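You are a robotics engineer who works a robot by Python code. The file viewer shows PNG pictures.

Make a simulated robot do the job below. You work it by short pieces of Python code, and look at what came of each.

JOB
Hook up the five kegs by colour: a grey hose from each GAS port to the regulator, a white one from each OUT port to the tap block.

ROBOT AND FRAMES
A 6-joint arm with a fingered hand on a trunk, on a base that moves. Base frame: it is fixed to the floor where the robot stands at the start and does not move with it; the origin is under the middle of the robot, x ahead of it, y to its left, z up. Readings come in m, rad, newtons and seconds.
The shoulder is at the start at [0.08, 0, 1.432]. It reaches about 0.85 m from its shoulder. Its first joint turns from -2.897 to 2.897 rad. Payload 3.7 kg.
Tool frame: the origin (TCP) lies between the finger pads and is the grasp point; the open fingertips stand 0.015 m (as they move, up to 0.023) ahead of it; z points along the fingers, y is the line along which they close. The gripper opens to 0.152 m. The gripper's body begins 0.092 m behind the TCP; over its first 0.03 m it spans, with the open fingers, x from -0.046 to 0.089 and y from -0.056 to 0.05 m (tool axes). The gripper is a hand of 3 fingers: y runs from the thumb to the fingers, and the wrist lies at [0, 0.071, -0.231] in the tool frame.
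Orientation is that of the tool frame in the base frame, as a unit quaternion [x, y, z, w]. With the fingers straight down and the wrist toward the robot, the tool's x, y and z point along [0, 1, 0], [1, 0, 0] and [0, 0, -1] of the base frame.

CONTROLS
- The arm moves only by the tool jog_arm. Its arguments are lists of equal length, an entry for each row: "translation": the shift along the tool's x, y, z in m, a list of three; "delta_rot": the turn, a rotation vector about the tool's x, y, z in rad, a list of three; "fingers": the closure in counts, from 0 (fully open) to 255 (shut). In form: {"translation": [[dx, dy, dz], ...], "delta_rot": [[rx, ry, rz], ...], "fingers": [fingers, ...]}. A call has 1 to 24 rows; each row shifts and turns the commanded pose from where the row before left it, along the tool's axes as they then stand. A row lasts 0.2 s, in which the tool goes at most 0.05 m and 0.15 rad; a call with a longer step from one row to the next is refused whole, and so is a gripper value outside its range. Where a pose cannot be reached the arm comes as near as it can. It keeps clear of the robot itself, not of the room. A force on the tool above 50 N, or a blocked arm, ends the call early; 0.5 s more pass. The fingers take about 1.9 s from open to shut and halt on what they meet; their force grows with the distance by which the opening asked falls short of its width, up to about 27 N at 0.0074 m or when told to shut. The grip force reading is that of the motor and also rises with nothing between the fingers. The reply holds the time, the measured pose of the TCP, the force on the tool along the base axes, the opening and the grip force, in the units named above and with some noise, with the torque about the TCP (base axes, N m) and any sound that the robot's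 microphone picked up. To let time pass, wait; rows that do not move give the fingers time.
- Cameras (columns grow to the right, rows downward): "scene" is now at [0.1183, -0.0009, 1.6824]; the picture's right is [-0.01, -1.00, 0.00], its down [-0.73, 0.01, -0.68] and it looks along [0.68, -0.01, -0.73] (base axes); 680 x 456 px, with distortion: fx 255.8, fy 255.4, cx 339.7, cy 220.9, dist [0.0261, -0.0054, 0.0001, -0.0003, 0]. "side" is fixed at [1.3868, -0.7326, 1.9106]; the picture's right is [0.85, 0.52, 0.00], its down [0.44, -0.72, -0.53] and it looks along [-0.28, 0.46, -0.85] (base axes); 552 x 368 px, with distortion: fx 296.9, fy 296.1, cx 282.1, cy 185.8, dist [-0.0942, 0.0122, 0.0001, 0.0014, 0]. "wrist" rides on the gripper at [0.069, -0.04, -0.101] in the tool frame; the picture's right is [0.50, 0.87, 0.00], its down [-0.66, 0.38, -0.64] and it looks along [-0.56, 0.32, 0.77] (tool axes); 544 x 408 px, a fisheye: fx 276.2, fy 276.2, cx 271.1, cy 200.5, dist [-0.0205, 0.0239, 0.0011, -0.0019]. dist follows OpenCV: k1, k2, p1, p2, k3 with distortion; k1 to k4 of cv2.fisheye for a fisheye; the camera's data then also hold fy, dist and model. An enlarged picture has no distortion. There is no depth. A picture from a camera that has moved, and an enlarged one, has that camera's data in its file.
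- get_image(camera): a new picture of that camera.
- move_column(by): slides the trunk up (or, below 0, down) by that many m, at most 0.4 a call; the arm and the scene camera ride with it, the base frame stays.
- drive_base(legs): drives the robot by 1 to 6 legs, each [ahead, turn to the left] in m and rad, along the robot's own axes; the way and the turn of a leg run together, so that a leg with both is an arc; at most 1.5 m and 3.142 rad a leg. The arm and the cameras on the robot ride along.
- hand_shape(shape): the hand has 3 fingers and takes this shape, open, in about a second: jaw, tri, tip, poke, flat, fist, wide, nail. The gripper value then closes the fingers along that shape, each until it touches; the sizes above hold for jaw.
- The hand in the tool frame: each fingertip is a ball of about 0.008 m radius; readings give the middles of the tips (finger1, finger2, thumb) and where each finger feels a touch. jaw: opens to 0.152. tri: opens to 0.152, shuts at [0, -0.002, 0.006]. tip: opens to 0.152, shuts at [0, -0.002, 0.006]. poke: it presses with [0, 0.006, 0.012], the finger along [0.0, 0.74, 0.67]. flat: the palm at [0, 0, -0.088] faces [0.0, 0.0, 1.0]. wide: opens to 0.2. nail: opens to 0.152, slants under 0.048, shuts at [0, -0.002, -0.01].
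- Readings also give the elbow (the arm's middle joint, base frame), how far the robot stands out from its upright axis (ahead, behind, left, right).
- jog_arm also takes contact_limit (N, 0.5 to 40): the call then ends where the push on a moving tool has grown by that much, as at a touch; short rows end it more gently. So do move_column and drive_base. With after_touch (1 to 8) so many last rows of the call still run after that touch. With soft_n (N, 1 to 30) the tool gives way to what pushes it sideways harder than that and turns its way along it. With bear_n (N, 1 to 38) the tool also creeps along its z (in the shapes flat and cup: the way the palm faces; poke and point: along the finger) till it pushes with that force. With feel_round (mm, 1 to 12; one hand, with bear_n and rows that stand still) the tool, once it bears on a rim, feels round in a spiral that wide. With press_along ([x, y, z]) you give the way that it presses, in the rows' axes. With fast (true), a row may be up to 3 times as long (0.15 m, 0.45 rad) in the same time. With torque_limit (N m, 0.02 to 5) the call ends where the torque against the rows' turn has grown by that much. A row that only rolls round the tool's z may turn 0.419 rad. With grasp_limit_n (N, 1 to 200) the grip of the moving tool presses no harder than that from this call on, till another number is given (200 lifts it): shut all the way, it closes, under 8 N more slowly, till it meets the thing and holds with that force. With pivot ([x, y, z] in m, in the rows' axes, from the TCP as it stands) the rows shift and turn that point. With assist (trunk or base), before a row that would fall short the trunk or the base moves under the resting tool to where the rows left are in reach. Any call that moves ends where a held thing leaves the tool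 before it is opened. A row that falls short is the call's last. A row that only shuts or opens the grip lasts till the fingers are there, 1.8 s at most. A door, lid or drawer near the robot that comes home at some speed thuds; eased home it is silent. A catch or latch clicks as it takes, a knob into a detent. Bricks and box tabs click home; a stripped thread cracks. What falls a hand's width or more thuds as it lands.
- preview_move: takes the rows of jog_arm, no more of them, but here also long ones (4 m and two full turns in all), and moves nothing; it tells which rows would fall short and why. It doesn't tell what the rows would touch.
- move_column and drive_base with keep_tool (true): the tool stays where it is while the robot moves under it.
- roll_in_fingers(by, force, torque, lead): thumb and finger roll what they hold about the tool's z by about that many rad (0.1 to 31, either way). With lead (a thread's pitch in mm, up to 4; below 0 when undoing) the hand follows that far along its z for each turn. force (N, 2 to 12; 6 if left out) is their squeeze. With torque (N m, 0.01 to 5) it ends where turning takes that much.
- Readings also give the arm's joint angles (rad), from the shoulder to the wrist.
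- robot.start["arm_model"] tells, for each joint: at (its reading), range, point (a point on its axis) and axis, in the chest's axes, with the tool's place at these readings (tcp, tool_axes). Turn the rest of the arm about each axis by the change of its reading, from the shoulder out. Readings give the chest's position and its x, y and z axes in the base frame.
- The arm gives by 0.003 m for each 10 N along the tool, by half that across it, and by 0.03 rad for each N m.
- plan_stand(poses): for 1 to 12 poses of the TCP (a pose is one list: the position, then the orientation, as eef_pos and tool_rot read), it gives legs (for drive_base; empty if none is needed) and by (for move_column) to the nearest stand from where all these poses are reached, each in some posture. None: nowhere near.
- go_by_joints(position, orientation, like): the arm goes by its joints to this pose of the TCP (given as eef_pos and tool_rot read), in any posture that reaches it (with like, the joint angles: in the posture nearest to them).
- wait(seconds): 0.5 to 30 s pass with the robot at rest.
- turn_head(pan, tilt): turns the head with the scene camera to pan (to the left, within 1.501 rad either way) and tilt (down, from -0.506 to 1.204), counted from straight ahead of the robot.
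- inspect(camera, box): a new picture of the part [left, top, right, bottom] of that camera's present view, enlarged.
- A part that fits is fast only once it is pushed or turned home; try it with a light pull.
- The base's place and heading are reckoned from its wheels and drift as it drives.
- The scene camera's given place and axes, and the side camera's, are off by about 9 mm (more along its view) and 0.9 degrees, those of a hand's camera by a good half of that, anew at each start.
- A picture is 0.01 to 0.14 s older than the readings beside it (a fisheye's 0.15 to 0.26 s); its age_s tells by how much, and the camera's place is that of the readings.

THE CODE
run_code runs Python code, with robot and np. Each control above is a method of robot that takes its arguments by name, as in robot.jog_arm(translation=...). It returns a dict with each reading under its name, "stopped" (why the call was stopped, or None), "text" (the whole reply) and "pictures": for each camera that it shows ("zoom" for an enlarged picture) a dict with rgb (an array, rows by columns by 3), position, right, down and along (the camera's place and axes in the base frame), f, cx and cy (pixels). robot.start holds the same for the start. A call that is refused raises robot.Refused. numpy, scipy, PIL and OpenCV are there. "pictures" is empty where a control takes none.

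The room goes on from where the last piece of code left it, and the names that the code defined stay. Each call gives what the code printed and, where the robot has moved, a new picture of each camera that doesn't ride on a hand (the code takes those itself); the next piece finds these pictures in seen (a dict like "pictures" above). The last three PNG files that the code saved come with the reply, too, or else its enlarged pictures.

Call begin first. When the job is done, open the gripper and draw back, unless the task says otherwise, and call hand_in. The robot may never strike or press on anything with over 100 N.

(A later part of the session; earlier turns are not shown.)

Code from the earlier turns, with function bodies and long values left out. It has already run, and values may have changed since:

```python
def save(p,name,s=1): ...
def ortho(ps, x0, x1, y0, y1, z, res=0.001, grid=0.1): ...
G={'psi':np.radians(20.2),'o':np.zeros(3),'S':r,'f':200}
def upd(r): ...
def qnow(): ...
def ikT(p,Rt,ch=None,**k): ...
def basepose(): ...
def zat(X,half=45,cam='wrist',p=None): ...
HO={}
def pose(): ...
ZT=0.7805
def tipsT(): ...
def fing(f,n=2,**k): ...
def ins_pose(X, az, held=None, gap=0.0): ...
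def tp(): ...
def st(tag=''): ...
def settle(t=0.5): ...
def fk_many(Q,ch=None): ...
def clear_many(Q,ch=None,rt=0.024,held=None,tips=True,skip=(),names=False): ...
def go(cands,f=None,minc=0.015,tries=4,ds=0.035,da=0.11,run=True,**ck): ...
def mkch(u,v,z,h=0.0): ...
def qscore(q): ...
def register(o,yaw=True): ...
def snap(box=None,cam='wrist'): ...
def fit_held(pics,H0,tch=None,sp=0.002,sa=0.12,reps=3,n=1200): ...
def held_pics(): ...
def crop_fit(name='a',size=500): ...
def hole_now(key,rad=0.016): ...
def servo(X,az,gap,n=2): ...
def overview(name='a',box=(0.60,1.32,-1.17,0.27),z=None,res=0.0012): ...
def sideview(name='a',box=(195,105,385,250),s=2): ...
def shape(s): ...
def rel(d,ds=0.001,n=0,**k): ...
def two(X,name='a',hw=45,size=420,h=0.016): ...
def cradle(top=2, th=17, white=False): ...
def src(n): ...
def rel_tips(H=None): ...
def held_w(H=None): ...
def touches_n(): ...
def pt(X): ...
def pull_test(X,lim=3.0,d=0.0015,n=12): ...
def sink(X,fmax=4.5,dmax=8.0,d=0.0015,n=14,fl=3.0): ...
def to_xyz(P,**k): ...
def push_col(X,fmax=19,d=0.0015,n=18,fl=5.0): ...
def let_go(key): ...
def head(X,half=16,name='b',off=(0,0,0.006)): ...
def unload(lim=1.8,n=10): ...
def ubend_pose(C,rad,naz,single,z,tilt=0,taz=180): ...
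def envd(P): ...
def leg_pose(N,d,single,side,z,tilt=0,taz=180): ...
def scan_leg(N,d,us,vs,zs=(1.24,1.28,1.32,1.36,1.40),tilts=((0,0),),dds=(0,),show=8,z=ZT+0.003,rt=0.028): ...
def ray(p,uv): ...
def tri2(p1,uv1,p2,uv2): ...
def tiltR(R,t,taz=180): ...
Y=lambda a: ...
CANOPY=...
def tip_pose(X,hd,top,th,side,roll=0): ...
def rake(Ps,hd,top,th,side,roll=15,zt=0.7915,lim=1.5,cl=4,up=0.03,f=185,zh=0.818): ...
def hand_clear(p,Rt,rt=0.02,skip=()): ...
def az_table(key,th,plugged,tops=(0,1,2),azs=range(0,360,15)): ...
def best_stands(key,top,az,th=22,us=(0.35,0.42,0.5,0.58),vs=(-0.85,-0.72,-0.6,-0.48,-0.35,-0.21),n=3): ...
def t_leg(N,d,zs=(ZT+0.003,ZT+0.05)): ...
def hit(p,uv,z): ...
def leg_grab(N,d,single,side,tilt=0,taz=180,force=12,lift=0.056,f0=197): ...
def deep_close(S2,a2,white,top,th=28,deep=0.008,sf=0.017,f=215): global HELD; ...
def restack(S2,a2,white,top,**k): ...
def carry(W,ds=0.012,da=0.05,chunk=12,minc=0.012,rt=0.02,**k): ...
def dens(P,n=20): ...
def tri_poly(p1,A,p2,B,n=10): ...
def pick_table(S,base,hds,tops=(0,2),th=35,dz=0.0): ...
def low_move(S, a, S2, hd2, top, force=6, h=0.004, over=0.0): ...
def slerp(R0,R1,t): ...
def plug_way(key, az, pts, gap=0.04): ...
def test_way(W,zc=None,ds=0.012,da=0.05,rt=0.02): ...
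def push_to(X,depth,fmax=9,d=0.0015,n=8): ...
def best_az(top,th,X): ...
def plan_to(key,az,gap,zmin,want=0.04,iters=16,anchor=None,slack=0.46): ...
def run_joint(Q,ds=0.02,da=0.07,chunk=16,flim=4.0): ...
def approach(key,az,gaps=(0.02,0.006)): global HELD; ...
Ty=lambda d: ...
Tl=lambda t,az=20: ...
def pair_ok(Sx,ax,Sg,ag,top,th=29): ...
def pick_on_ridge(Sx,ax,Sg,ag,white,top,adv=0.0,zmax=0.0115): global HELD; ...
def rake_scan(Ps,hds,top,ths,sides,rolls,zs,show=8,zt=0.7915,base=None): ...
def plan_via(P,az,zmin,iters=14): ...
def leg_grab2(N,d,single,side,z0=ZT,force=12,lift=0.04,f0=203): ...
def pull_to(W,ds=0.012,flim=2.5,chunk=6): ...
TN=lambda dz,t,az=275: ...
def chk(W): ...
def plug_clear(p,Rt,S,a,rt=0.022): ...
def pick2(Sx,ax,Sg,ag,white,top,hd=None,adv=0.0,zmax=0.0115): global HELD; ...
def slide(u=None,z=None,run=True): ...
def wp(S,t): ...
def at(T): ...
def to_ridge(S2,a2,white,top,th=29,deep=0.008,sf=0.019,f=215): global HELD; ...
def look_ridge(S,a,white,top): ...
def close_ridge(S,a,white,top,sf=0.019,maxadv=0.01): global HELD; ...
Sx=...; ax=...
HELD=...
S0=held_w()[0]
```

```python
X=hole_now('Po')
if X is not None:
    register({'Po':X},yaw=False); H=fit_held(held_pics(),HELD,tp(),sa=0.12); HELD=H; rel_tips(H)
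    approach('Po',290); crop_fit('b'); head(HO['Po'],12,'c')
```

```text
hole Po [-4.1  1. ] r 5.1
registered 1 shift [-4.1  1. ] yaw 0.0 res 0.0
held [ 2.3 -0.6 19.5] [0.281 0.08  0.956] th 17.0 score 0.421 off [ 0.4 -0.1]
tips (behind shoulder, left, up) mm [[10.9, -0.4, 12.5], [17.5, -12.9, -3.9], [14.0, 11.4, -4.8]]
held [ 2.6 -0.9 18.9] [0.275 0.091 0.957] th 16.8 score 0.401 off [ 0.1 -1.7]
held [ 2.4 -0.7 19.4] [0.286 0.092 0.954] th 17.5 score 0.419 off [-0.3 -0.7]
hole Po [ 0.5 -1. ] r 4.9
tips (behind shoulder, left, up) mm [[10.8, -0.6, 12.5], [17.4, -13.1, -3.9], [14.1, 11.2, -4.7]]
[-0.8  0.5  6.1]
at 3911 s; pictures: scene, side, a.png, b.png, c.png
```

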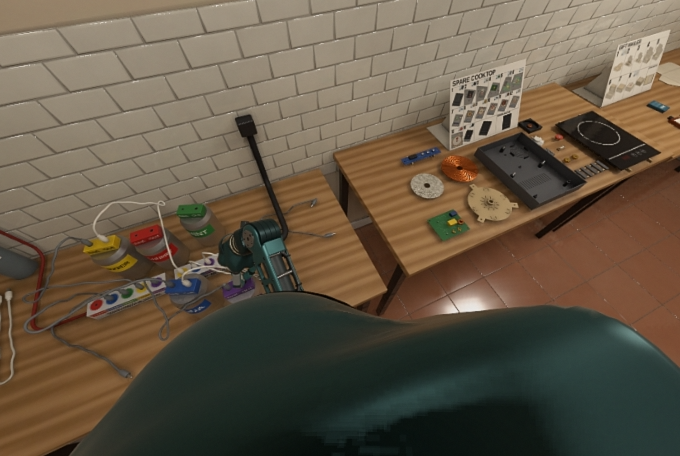

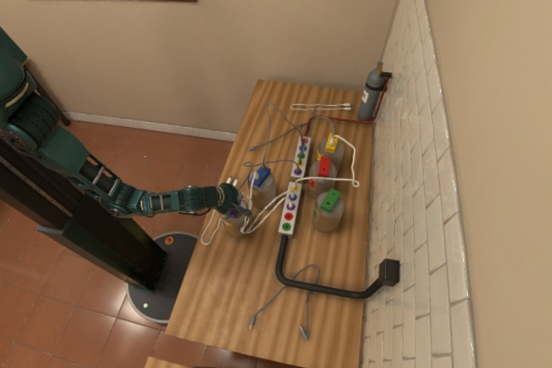

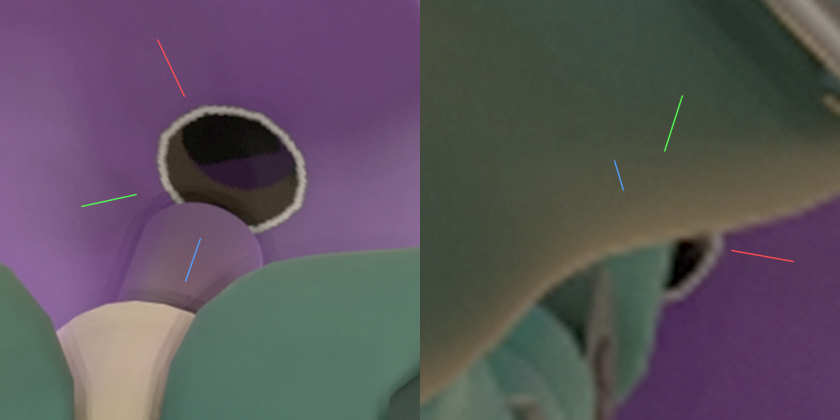

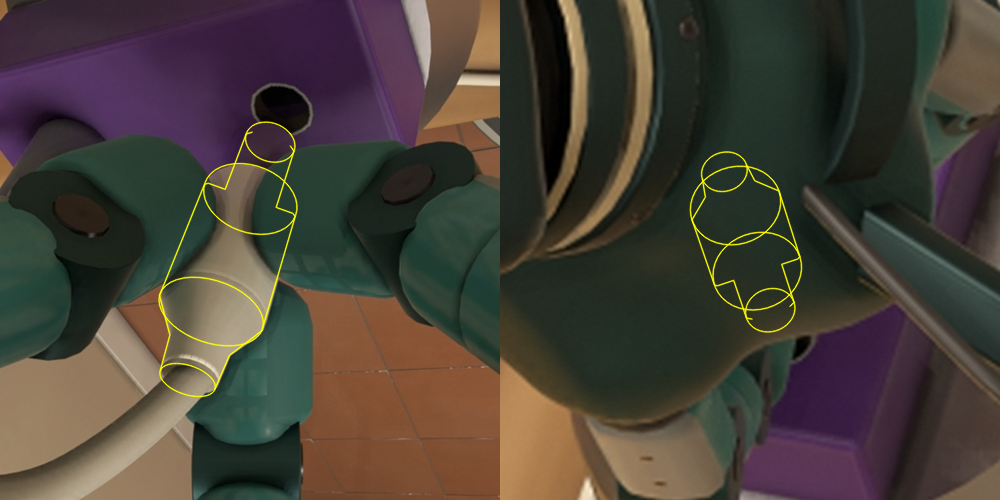

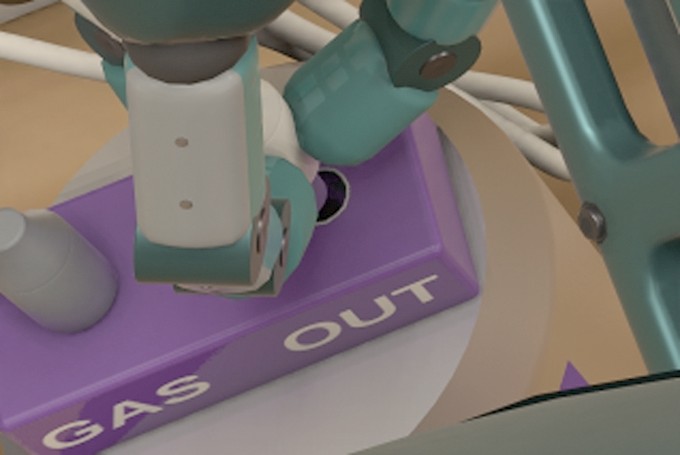

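```python
X=HO['Po']+[0.0005,-0.001,0]; print(servo(X,290,0.0025),pt(X)); im1=two(X,None)
z,F=sink(X,fl=2.2); print(pt(X),F); im2=two(X,None); save(np.hstack([im1[:,:420],im2[:,:420]]),'a'); head(HO['Po'],12,'c')
```

```text
(array([-0.0002,  0.0002, -0.0007]), 0.0044) [ 0.1 -0.3  3.2]
[(1.0, 0.0, 0.4), (0.3, -0.3, 0.5), (-0.5, -0.1, 0.6), (-4.2, -0.0, 0.2), (-4.8, 1.9, 0.5), (-5.6, 2.1, 0.4), (-6.2, 4.0, 0.6), (-8.4, 2.9, 0.5)]
[ 0.  -0.5 -8.4] [0.09 0.52 2.85]
at 3922 s; pictures: scene, side, a.png, c.png
```

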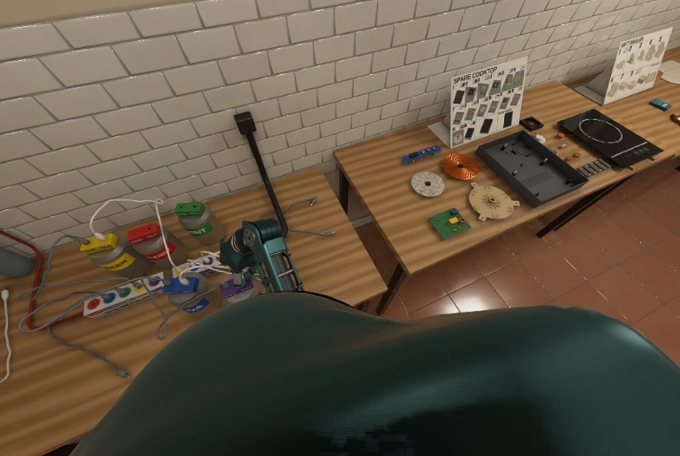

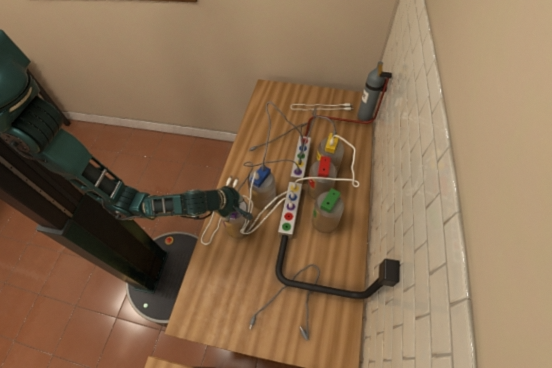

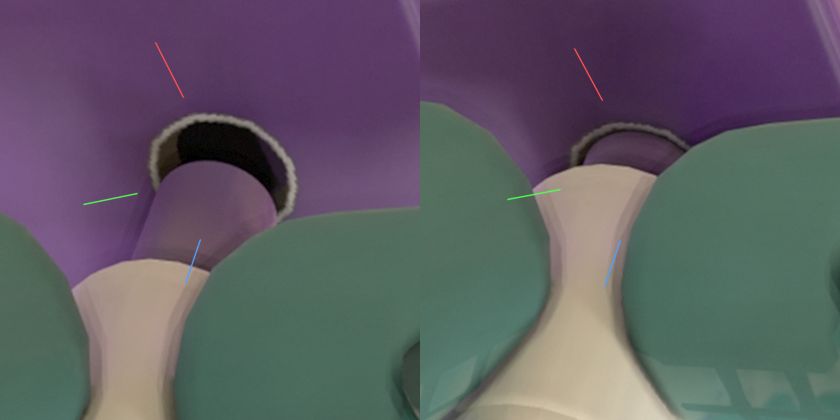

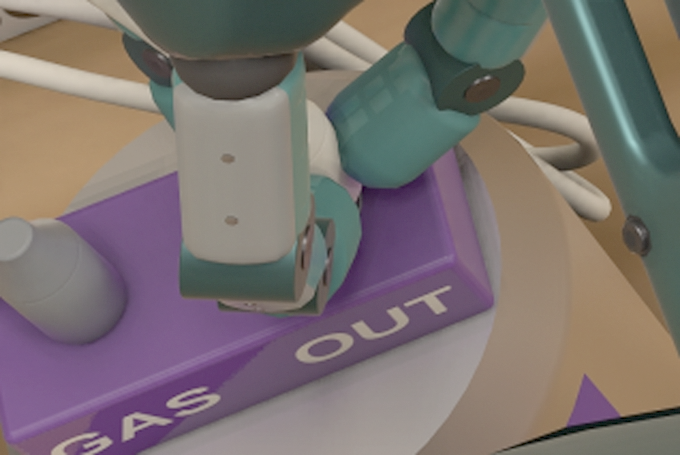

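```python
sn=push_col(X,fmax=18,fl=3.5); st('pushed'); print(tipsT()[:,2]-X[2]); two(X,'a'); head(HO['Po'],12,'c')
```

```text
['heard: snap']
[(-9.8, 3.3, 0.8), (-10.4, 6.3, 0.7), (-11.0, 9.0, 0.4), (-11.4, 9.3, 0.3), (-11.7, 10.7, 0.9), (-13.1, 13.3, 0.6), (-13.3, 15.2, 0.8), (-16.4, 11.6, 0.8, 'SNAP')]
pushed z 0.9926 tipz [0.9862 0.99   0.9876] r [0.0104 0.0126 0.014 ] tz [0.0035 0.0051 0.0066] [True, True, True] chord 13.5 0.0127 27.0 [-1.0, -1.3, 11.4]
[0.01135604 0.01517246 0.01281441]
at 3931 s; pictures: scene, side, a.png, c.png
```

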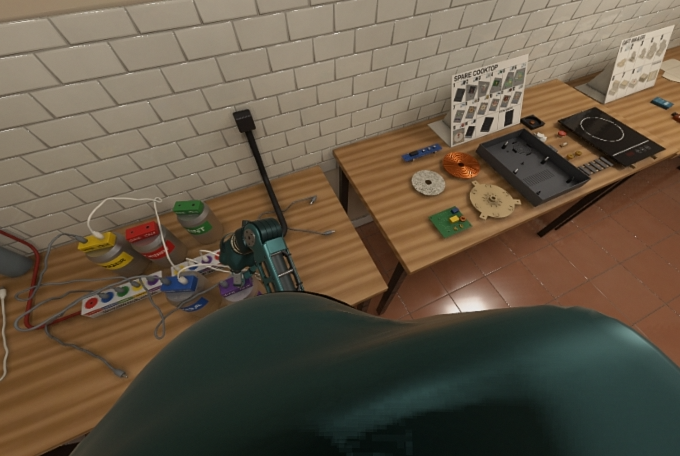

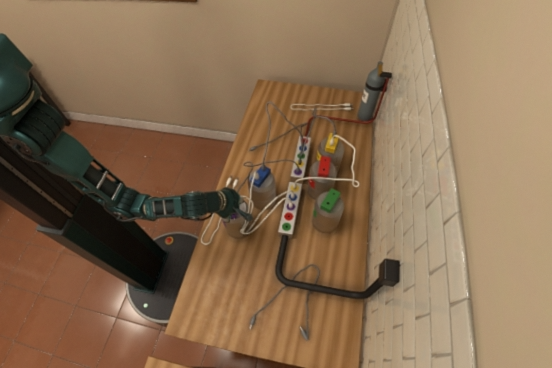

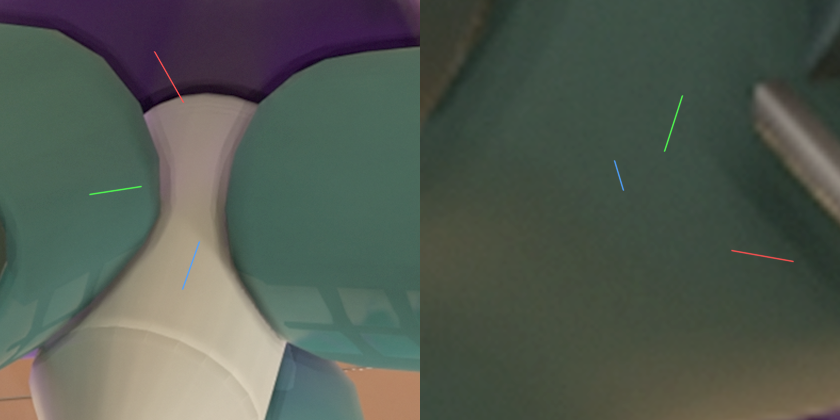

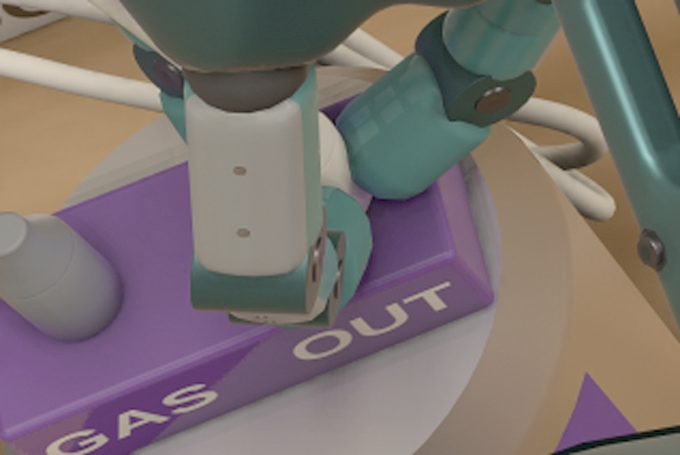

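```python
pull_test(X,lim=1.2); let_go('Po'); save(snap(),'a',1.3); head(HO['Po'],18,'b'); sideview('c',(190,160,310,250),1.3)
```

```text
pull [(-16.4, 9.2), (-16.3, 4.7), (-15.9, 3.1), (-16.0, -1.3)]
214 z 0.9961 tipz [0.9842 0.9948 0.9915] r [0.021  0.0202 0.021 ] tz [0.0061 0.0057 0.0068] [False, False, False] chord None 0.0244 0.0 [0.4, -0.1, -1.1]
off z 1.0329 tipz [1.02   1.032  1.0295] r [0.024  0.024  0.0247] tz [0.0062 0.006  0.0059] [False, False, False] chord None 0.0329 0.1 [0.8, -0.9, -0.1]
at 3943 s; pictures: scene, side, a.png, b.png, c.png
```

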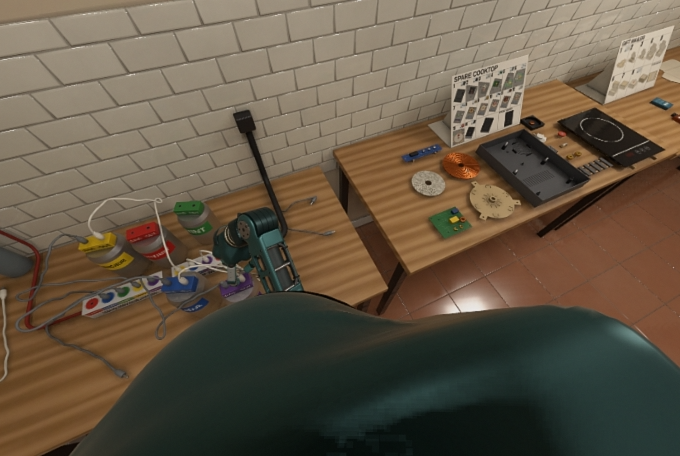

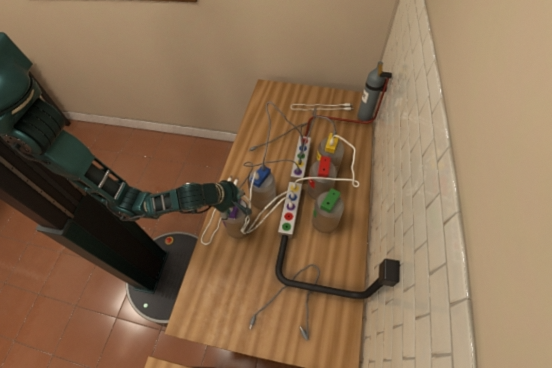

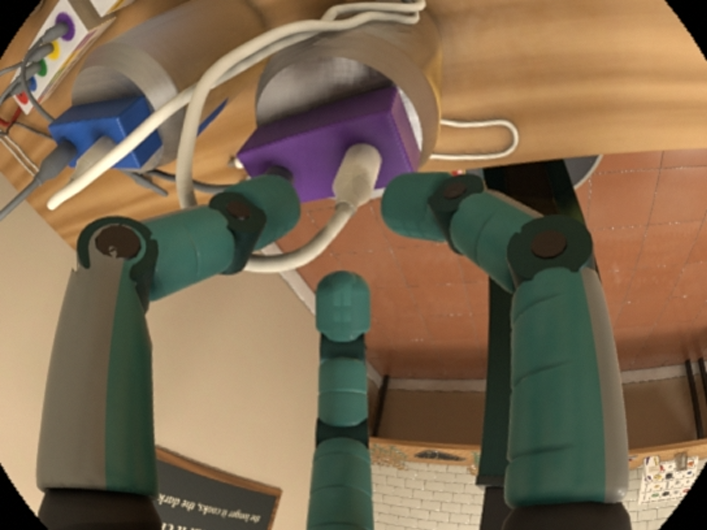

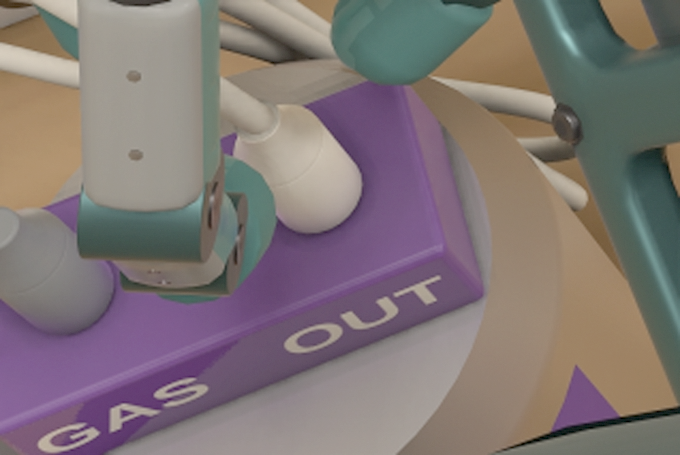

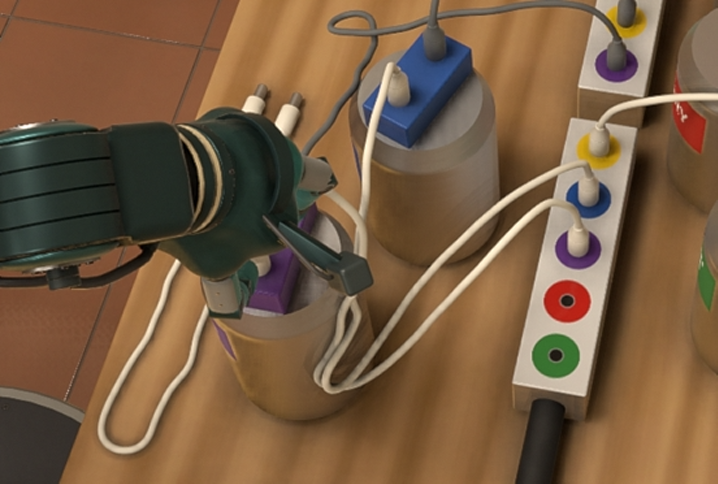

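```python
r=rel([0,0,0.07],0.007,contact_limit=2.5); settle(); st('up'); print(qnow().round(2))
save(snap(),'a',1.3); head(HO['Po']+[0,0.02,0.01],35,'b'); overview('c')
```

```text
up z 1.1032 tipz [1.0903 1.1023 1.0998] r [0.024  0.024  0.0247] tz [0.0062 0.006  0.0059] [False, False, False] chord None 0.0333 0.1 [-0.2, 0.2, 0.7]
[ 0.02  0.3   2.12  0.66 -1.79  2.95]
at 3947 s; pictures: scene, side, a.png, b.png, c.png
```

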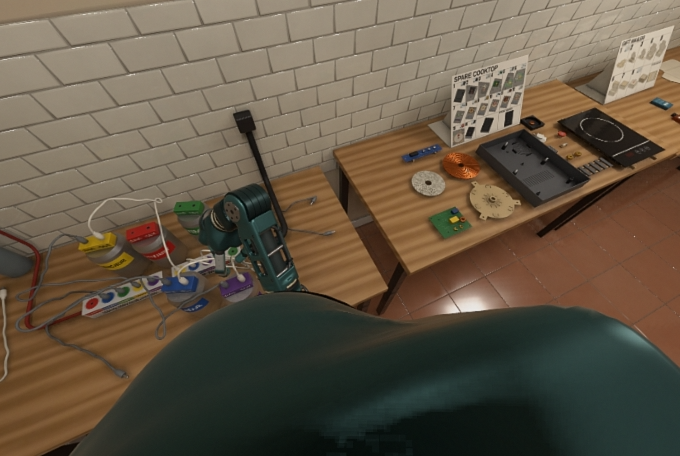

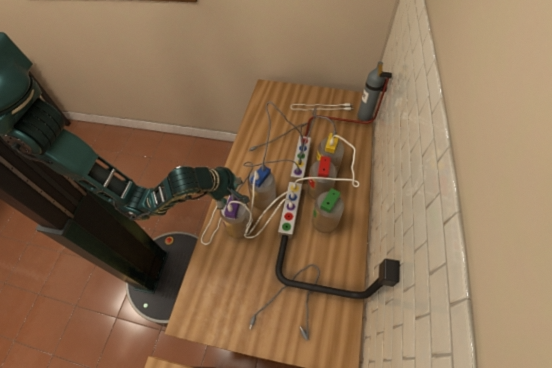

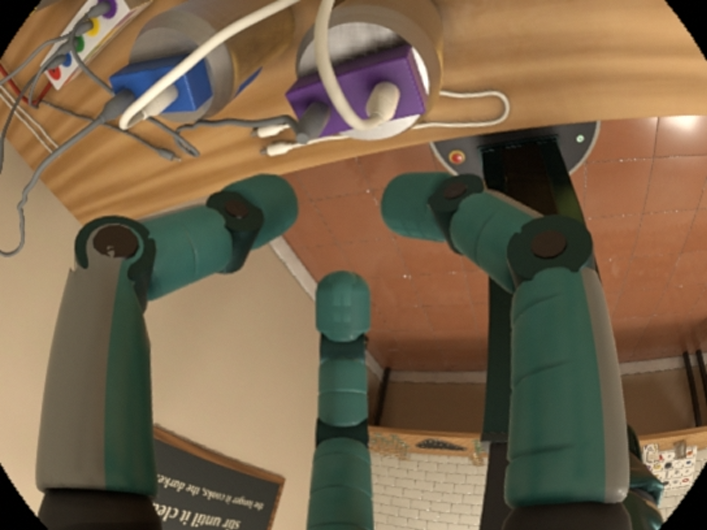

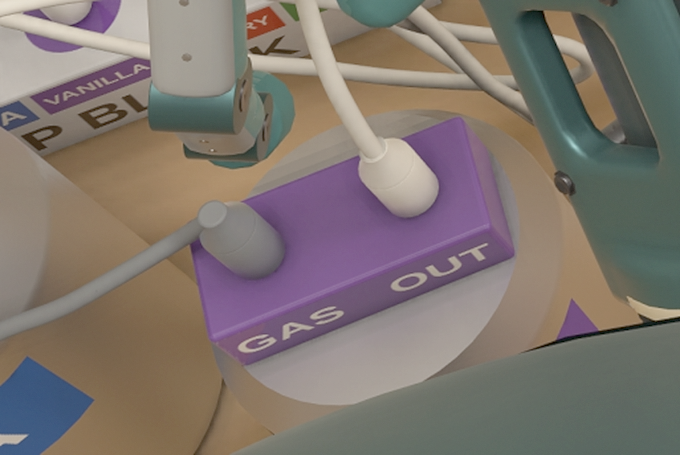

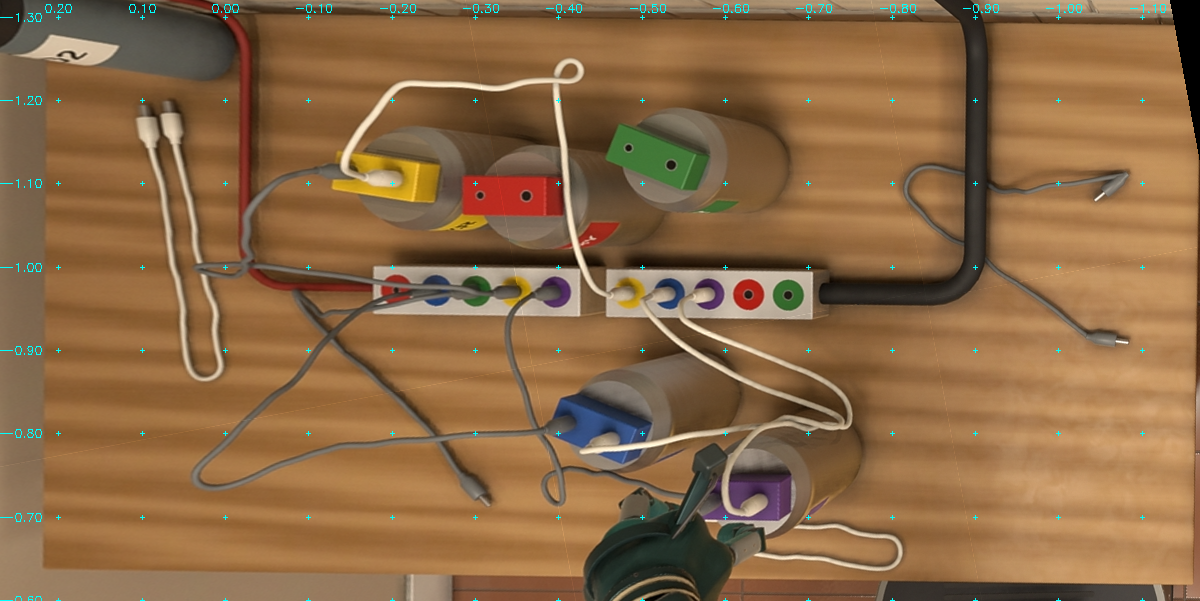

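```python
G['canopy']=False
def ins_brief(key,top,base,azs=range(0,360,20),zs=(1.36,1.40,1.44,1.48),white=True,smin=0.05,cmin=0.004):
    held=cradle(top,20,white); row=[]
    for az in azs:
        best=None
        for z in zs:
            ch=mkch(base[0],base[1],z); A=[[q for q in ikT(*ins_pose(HO[key],np.radians(az),held,gap=g),ch) if q[4]<0] for g in (0.0,0.03)]
            if not(A[0] and A[1]) or np.abs(A[0][0]-A[1][0]).max()>0.8: continue
            Q=np.array([A[0][0],A[1][0]]); cl=clear_many(Q[:1],(ch[0]-[0,0,0.015],ch[1]),rt=0.02,tips=False)[0]; s=min(qscore(q) for q in Q)
            if s>smin and cl>cmin and Q[:,1].min()>-0.32 and (best is None or s>best[0]): best=(s,z,Q[0,5],cl)
        if best: row.append('%d:%.2f@%.2f q6=%.1f c%d'%(az,best[0],best[1],best[2],best[3]*1000))
    print(key,'top',top,base,' | '.join(row))
for key in ('Ro','Go','tapR','tapG'):
    for top in (0,2):
        for base in ((0.575,-0.84),(0.575,-0.70)):
            ins_brief(key,top,base)
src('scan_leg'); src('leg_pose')
```

```text
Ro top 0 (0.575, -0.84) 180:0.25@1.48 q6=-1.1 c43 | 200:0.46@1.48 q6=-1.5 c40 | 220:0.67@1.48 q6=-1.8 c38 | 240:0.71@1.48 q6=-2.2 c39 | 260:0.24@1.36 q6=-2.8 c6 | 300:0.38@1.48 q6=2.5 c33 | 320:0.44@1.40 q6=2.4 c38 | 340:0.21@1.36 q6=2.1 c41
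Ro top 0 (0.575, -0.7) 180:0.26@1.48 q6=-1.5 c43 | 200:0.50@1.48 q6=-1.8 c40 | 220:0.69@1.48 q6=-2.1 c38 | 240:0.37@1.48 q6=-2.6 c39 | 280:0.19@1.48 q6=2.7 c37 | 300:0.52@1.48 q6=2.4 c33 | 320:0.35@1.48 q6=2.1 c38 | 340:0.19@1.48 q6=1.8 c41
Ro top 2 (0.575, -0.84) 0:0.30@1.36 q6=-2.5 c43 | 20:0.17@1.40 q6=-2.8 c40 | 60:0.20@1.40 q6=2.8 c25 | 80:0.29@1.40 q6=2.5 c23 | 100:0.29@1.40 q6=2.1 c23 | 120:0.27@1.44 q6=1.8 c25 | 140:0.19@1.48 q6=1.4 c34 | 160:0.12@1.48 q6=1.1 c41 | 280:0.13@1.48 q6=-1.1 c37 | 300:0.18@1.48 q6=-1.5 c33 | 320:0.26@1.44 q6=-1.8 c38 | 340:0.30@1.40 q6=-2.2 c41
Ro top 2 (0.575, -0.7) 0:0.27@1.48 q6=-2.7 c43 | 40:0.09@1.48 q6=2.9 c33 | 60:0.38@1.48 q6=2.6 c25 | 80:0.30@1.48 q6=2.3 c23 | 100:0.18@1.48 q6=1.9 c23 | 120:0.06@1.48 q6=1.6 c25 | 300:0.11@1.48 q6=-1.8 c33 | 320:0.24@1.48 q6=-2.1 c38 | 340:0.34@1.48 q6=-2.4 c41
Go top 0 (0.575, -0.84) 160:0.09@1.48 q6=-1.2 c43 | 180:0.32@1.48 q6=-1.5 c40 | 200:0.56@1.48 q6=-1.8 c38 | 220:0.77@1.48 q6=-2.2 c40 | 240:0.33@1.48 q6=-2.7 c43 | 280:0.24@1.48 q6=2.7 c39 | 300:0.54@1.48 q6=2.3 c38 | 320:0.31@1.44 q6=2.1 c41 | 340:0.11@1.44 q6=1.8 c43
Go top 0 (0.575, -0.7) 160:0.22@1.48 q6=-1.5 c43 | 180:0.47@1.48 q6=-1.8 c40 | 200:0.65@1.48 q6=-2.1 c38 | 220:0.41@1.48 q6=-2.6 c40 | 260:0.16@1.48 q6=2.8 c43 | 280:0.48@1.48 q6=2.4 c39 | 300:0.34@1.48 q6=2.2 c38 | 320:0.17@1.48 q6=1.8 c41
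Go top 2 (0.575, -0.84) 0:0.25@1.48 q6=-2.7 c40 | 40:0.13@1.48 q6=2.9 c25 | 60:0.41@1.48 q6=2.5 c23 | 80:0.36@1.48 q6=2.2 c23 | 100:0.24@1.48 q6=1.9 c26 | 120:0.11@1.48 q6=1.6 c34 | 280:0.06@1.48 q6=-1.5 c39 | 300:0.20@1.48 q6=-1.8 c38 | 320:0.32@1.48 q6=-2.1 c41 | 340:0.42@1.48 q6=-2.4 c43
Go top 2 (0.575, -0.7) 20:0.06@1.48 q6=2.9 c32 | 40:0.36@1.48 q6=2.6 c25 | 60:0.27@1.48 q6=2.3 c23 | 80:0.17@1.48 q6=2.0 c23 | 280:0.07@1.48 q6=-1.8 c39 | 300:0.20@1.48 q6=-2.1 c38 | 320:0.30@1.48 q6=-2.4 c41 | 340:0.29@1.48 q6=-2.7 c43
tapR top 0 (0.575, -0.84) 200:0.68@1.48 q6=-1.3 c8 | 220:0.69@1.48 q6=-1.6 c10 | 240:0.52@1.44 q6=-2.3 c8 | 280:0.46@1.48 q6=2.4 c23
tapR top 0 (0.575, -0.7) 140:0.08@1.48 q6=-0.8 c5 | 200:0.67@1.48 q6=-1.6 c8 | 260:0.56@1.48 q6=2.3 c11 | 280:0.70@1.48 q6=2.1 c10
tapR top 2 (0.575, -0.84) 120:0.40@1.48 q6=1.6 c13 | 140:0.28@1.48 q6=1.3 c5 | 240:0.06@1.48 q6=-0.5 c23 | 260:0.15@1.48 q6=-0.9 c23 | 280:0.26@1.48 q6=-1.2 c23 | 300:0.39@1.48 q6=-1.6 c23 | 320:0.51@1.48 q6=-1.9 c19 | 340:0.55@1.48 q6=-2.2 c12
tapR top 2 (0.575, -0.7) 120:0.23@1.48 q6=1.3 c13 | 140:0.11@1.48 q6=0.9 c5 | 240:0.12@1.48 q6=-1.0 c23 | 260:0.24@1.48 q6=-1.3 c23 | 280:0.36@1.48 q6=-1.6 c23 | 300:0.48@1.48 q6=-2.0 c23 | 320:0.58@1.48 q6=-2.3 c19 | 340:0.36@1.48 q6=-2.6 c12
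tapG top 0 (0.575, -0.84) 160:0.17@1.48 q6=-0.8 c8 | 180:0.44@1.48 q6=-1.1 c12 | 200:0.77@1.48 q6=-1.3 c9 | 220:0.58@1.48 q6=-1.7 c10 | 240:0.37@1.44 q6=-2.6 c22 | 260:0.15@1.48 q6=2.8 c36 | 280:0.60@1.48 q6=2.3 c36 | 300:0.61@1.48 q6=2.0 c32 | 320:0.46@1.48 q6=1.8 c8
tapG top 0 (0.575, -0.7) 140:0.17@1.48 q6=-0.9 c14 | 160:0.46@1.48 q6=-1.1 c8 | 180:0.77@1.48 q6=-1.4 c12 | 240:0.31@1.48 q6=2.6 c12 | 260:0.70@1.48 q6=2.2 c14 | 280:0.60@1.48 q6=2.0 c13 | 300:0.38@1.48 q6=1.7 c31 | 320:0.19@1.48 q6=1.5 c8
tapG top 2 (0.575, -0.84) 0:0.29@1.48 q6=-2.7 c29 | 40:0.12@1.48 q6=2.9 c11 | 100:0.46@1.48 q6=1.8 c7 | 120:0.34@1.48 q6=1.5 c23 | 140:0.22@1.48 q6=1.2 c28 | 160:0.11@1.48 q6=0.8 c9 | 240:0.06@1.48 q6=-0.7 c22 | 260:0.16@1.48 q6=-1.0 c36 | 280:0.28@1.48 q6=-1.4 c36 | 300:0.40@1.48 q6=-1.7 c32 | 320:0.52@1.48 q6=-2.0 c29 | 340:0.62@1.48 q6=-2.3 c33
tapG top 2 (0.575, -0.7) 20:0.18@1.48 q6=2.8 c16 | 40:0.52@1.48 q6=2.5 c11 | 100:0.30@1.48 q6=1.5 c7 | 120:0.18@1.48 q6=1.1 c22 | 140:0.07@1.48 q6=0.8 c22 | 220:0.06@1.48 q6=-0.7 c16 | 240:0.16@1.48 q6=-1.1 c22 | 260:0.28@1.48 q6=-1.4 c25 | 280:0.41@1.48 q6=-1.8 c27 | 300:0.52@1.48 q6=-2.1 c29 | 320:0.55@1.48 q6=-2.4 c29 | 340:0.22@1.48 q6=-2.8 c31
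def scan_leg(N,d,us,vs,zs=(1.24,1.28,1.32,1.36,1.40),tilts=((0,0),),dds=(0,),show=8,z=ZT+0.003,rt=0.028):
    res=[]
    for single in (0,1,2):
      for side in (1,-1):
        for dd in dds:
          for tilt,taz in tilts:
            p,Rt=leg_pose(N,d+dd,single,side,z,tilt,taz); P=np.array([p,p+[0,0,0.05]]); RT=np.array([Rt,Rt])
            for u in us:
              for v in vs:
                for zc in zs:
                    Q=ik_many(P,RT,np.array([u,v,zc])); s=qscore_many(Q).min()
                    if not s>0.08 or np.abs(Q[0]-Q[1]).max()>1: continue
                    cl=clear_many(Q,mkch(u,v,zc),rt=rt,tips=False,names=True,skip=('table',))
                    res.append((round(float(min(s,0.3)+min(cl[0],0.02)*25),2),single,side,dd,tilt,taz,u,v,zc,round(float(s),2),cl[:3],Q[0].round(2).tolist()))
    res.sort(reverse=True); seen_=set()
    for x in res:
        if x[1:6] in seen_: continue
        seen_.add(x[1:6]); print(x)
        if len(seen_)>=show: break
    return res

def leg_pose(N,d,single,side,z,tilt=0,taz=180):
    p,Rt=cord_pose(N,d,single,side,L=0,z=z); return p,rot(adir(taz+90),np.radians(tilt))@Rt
at 3947 s; pictures: none, as the robot has not moved
```

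```python
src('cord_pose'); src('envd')
z=zat(np.array([0.66,-0.79,ZT]),22,'side'); save(ortho([z],0.61,0.73,-0.86,-0.70,ZT+0.003,0.00025,0.02),'a')
res=scan_leg(np.array([0.657,-0.808,ZT]),0,(0.28,0.33,0.40),(-0.844,),zs=(1.28,1.32,1.36,1.40,1.44,1.48),show=8)
```

```text
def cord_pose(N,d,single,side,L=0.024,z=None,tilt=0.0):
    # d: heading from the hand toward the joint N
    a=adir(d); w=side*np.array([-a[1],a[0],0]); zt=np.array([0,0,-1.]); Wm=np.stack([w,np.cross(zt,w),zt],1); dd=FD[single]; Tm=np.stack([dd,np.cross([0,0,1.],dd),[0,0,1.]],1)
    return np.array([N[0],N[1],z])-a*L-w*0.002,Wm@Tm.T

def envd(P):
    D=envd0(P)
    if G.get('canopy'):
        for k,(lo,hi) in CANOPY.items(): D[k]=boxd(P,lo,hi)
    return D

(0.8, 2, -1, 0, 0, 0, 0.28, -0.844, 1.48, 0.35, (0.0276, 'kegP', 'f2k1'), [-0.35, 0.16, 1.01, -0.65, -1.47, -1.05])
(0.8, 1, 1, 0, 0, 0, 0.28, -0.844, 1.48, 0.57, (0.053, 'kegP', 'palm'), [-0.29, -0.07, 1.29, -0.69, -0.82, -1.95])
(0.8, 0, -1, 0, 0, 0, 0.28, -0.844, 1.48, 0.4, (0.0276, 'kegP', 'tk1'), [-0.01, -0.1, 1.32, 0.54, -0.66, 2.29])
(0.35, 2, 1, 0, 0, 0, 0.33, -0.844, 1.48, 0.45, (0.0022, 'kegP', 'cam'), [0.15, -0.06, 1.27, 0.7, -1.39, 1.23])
at 3947 s; pictures: a.png
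```

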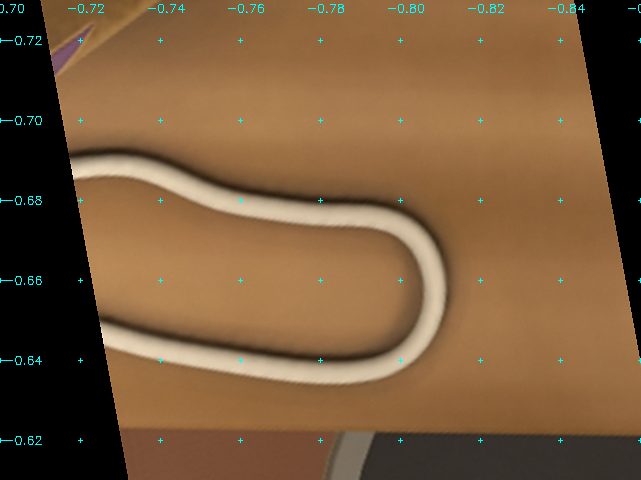

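```python
CANOPY['w4']=(np.array([0.74,-0.80,0.88]),np.array([0.97,-0.62,1.05]))
print({k:(np.round(v[0],2).tolist(),np.round(v[1],2).tolist()) for k,v in CANOPY.items()})
G['canopy']=True
shape('nail'); fing(203,3)
N=np.array([0.658,-0.808,ZT]); p,Rt=leg_pose(N,0,1,1,ZT+0.05)
print([q.round(2) for q in ikT(p,Rt)])
G['canopy']=False
Q=go([q for q in ikT(p,Rt) if q[4]<0],rt=0.028,run=False,minc=0.02); P,RT=fk_many(Q)[:2]
for i in range(0,len(Q),len(Q)//8): print(i,P[i].round(2),RT[i][:,2].round(2),Q[i].round(2))
G['canopy']=True; print(clear_many(Q[len(Q)//5:],rt=0.028,names=True)); G['canopy']=False
```

```text
{'cB': ([0.84, -0.56, 0.95], [1.0, -0.23, 1.07]), 'cY': ([0.96, -0.38, 0.9], [1.12, -0.13, 1.04]), 'cP': ([0.76, -0.7, 0.85], [0.98, -0.4, 1.04]), 'cW2a': ([0.99, -0.52, 0.9], [1.21, -0.51, 0.96]), 'cW2b': ([1.09, -0.51, 0.97], [1.2, -0.37, 1.1]), 'cW3': ([0.83, -0.82, 0.86], [0.96, -0.57, 1.07]), 'w4': ([0.74, -0.8, 0.88], [0.97, -0.62, 1.05])}
[array([-0.33, -0.27,  1.74, -0.6 , -1.06, -2.07])]
0 [ 0.77 -0.74  1.1 ] [-0.1   0.28 -0.95] [ 0.02  0.3   2.12  0.66 -1.79  2.95]
50 [ 0.79 -0.75  1.09] [ 0.24 -0.   -0.97] [-0.08  0.21  2.21  0.61 -1.79  2.26]
100 [ 0.83 -0.77  1.09] [ 0.59 -0.14 -0.79] [-0.12  0.14  2.22  0.48 -1.8   1.56]
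150 [ 0.86 -0.81  1.08] [ 0.79 -0.2  -0.58] [-0.09  0.1   2.13  0.23 -1.79  0.86]
200 [ 0.87 -0.87  1.03] [ 0.82 -0.17 -0.54] [ 0.    0.08  1.97 -0.1  -1.75  0.16]
250 [ 0.84 -0.91  0.95] [ 0.7  -0.07 -0.71] [ 0.06  0.04  1.79 -0.41 -1.66 -0.49]
300 [ 0.78 -0.9   0.89] [ 0.43  0.04 -0.9 ] [ 0.03 -0.03  1.69 -0.6  -1.51 -1.08]
350 [ 0.71 -0.86  0.85] [ 0.15  0.08 -0.99] [-0.11 -0.13  1.68 -0.65 -1.3  -1.6 ]
(-0.0298, 'w4', 'cam', 125)
at 3951 s; pictures: scene, side
```

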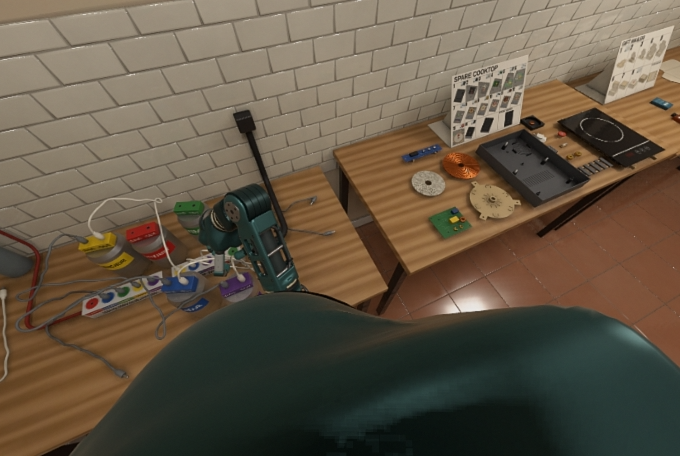

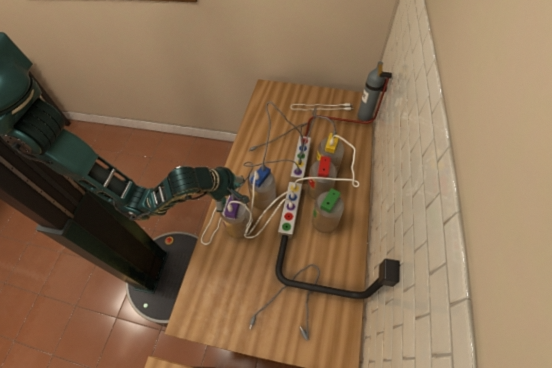

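```python
upd(robot.drive_base(legs=[[-0.043,0]])); print(basepose())
G['canopy']=True
try: go([q for q in ikT(p,Rt) if q[4]<0],rt=0.028,minc=0.012)
finally: G['canopy']=False
settle(); w=snap(); save(w,'a',1.2); save(ortho([w],0.61,0.73,-0.86,-0.70,ZT+0.003,0.00025,0.02),'b'); print(tipsT().round(3),qnow().round(2))
```

```text
[ 0.28830708 -0.84291837  0.02457575]
[[ 0.642 -0.822  0.838]
 [ 0.661 -0.788  0.838]
 [ 0.683 -0.822  0.838]] [-0.27 -0.14  1.61 -0.57 -1.04 -2.14]
at 3965 s; pictures: scene, side, a.png, b.png
```

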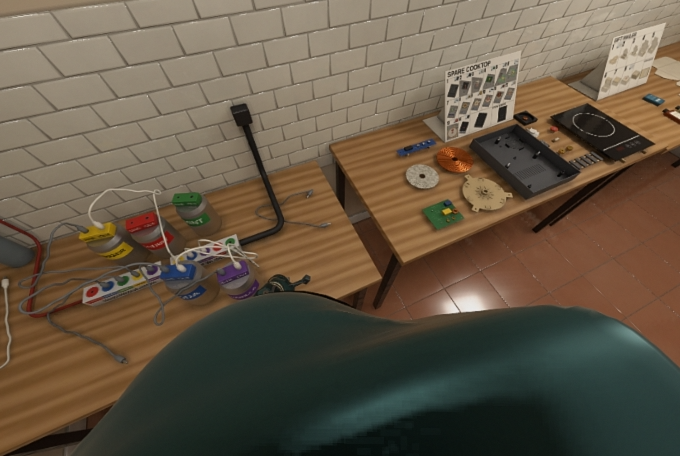

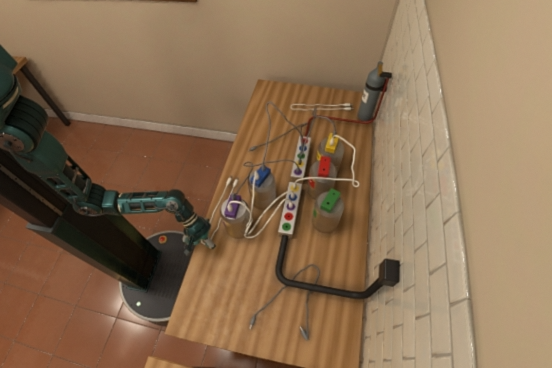

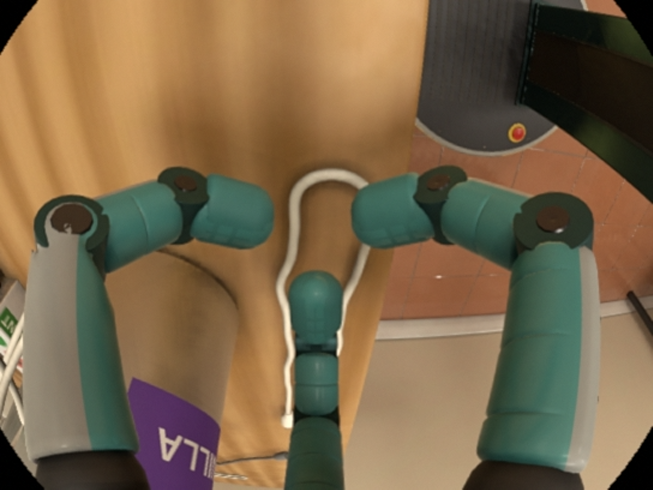

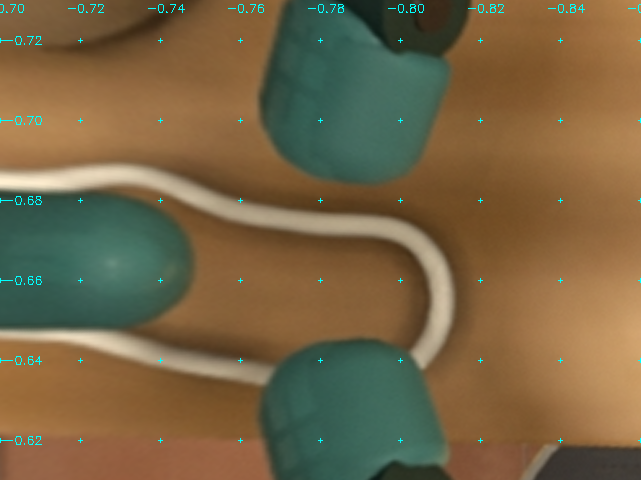

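```python
leg_grab2(np.array([0.654,-0.810,ZT]),0,1,1,lift=0.03); print(qnow().round(2))
```

```text
down z 0.7782 tipz [0.7879 0.7879 0.7883] r [0.0231 0.0228 0.0238] tz [-0.0097 -0.0097 -0.0102] [False, True, False] chord None 0.0305 0.0 [-0.2, -0.1, 1.2]
shut z 0.779 tipz [0.7867 0.7866 0.7881] r [0.0094 0.01   0.0125] tz [-0.0076 -0.0076 -0.0091] [False, True, False] chord None 0.0013 11.5 [0.6, 0.0, 2.9]
lifted z 0.8081 tipz [0.8157 0.8157 0.8171] r [0.0094 0.01   0.0125] tz [-0.0076 -0.0076 -0.0091] [False, False, False] chord None 0.0011 12.2 [-1.7, 0.9, -0.1]
[-0.28 -0.14  1.54 -0.6  -0.98 -2.09]
at 3974 s; pictures: scene, side, a.png
```

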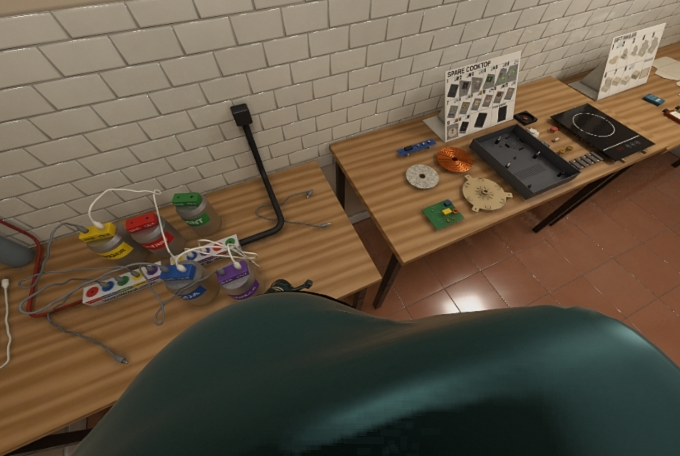

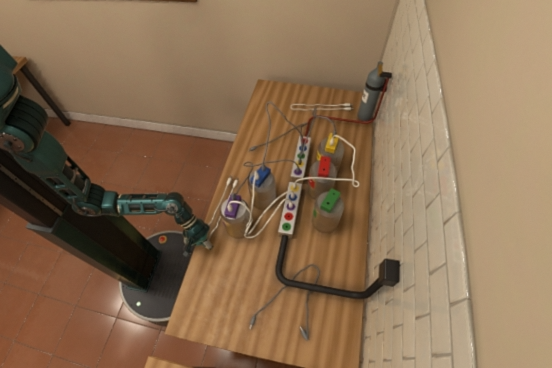

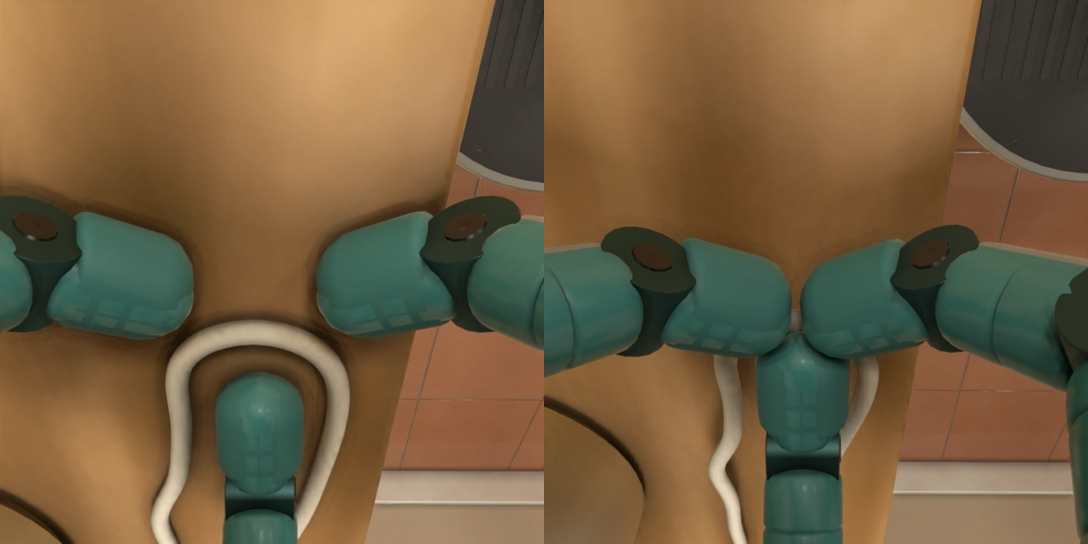

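```python
a=snap([150,60,390,300]); z=zat(np.array([0.655,-0.80,0.795]),14,'side'); save(z,'b')
fing(203,3); w=snap(); save(np.hstack([a['rgb'],snap([150,60,390,300])['rgb']]),'a'); save(ortho([w],0.61,0.73,-0.86,-0.70,ZT+0.003,0.00025,0.02),'c')
```

```text
at 3975 s; pictures: scene, side, b.png, a.png, c.png
```

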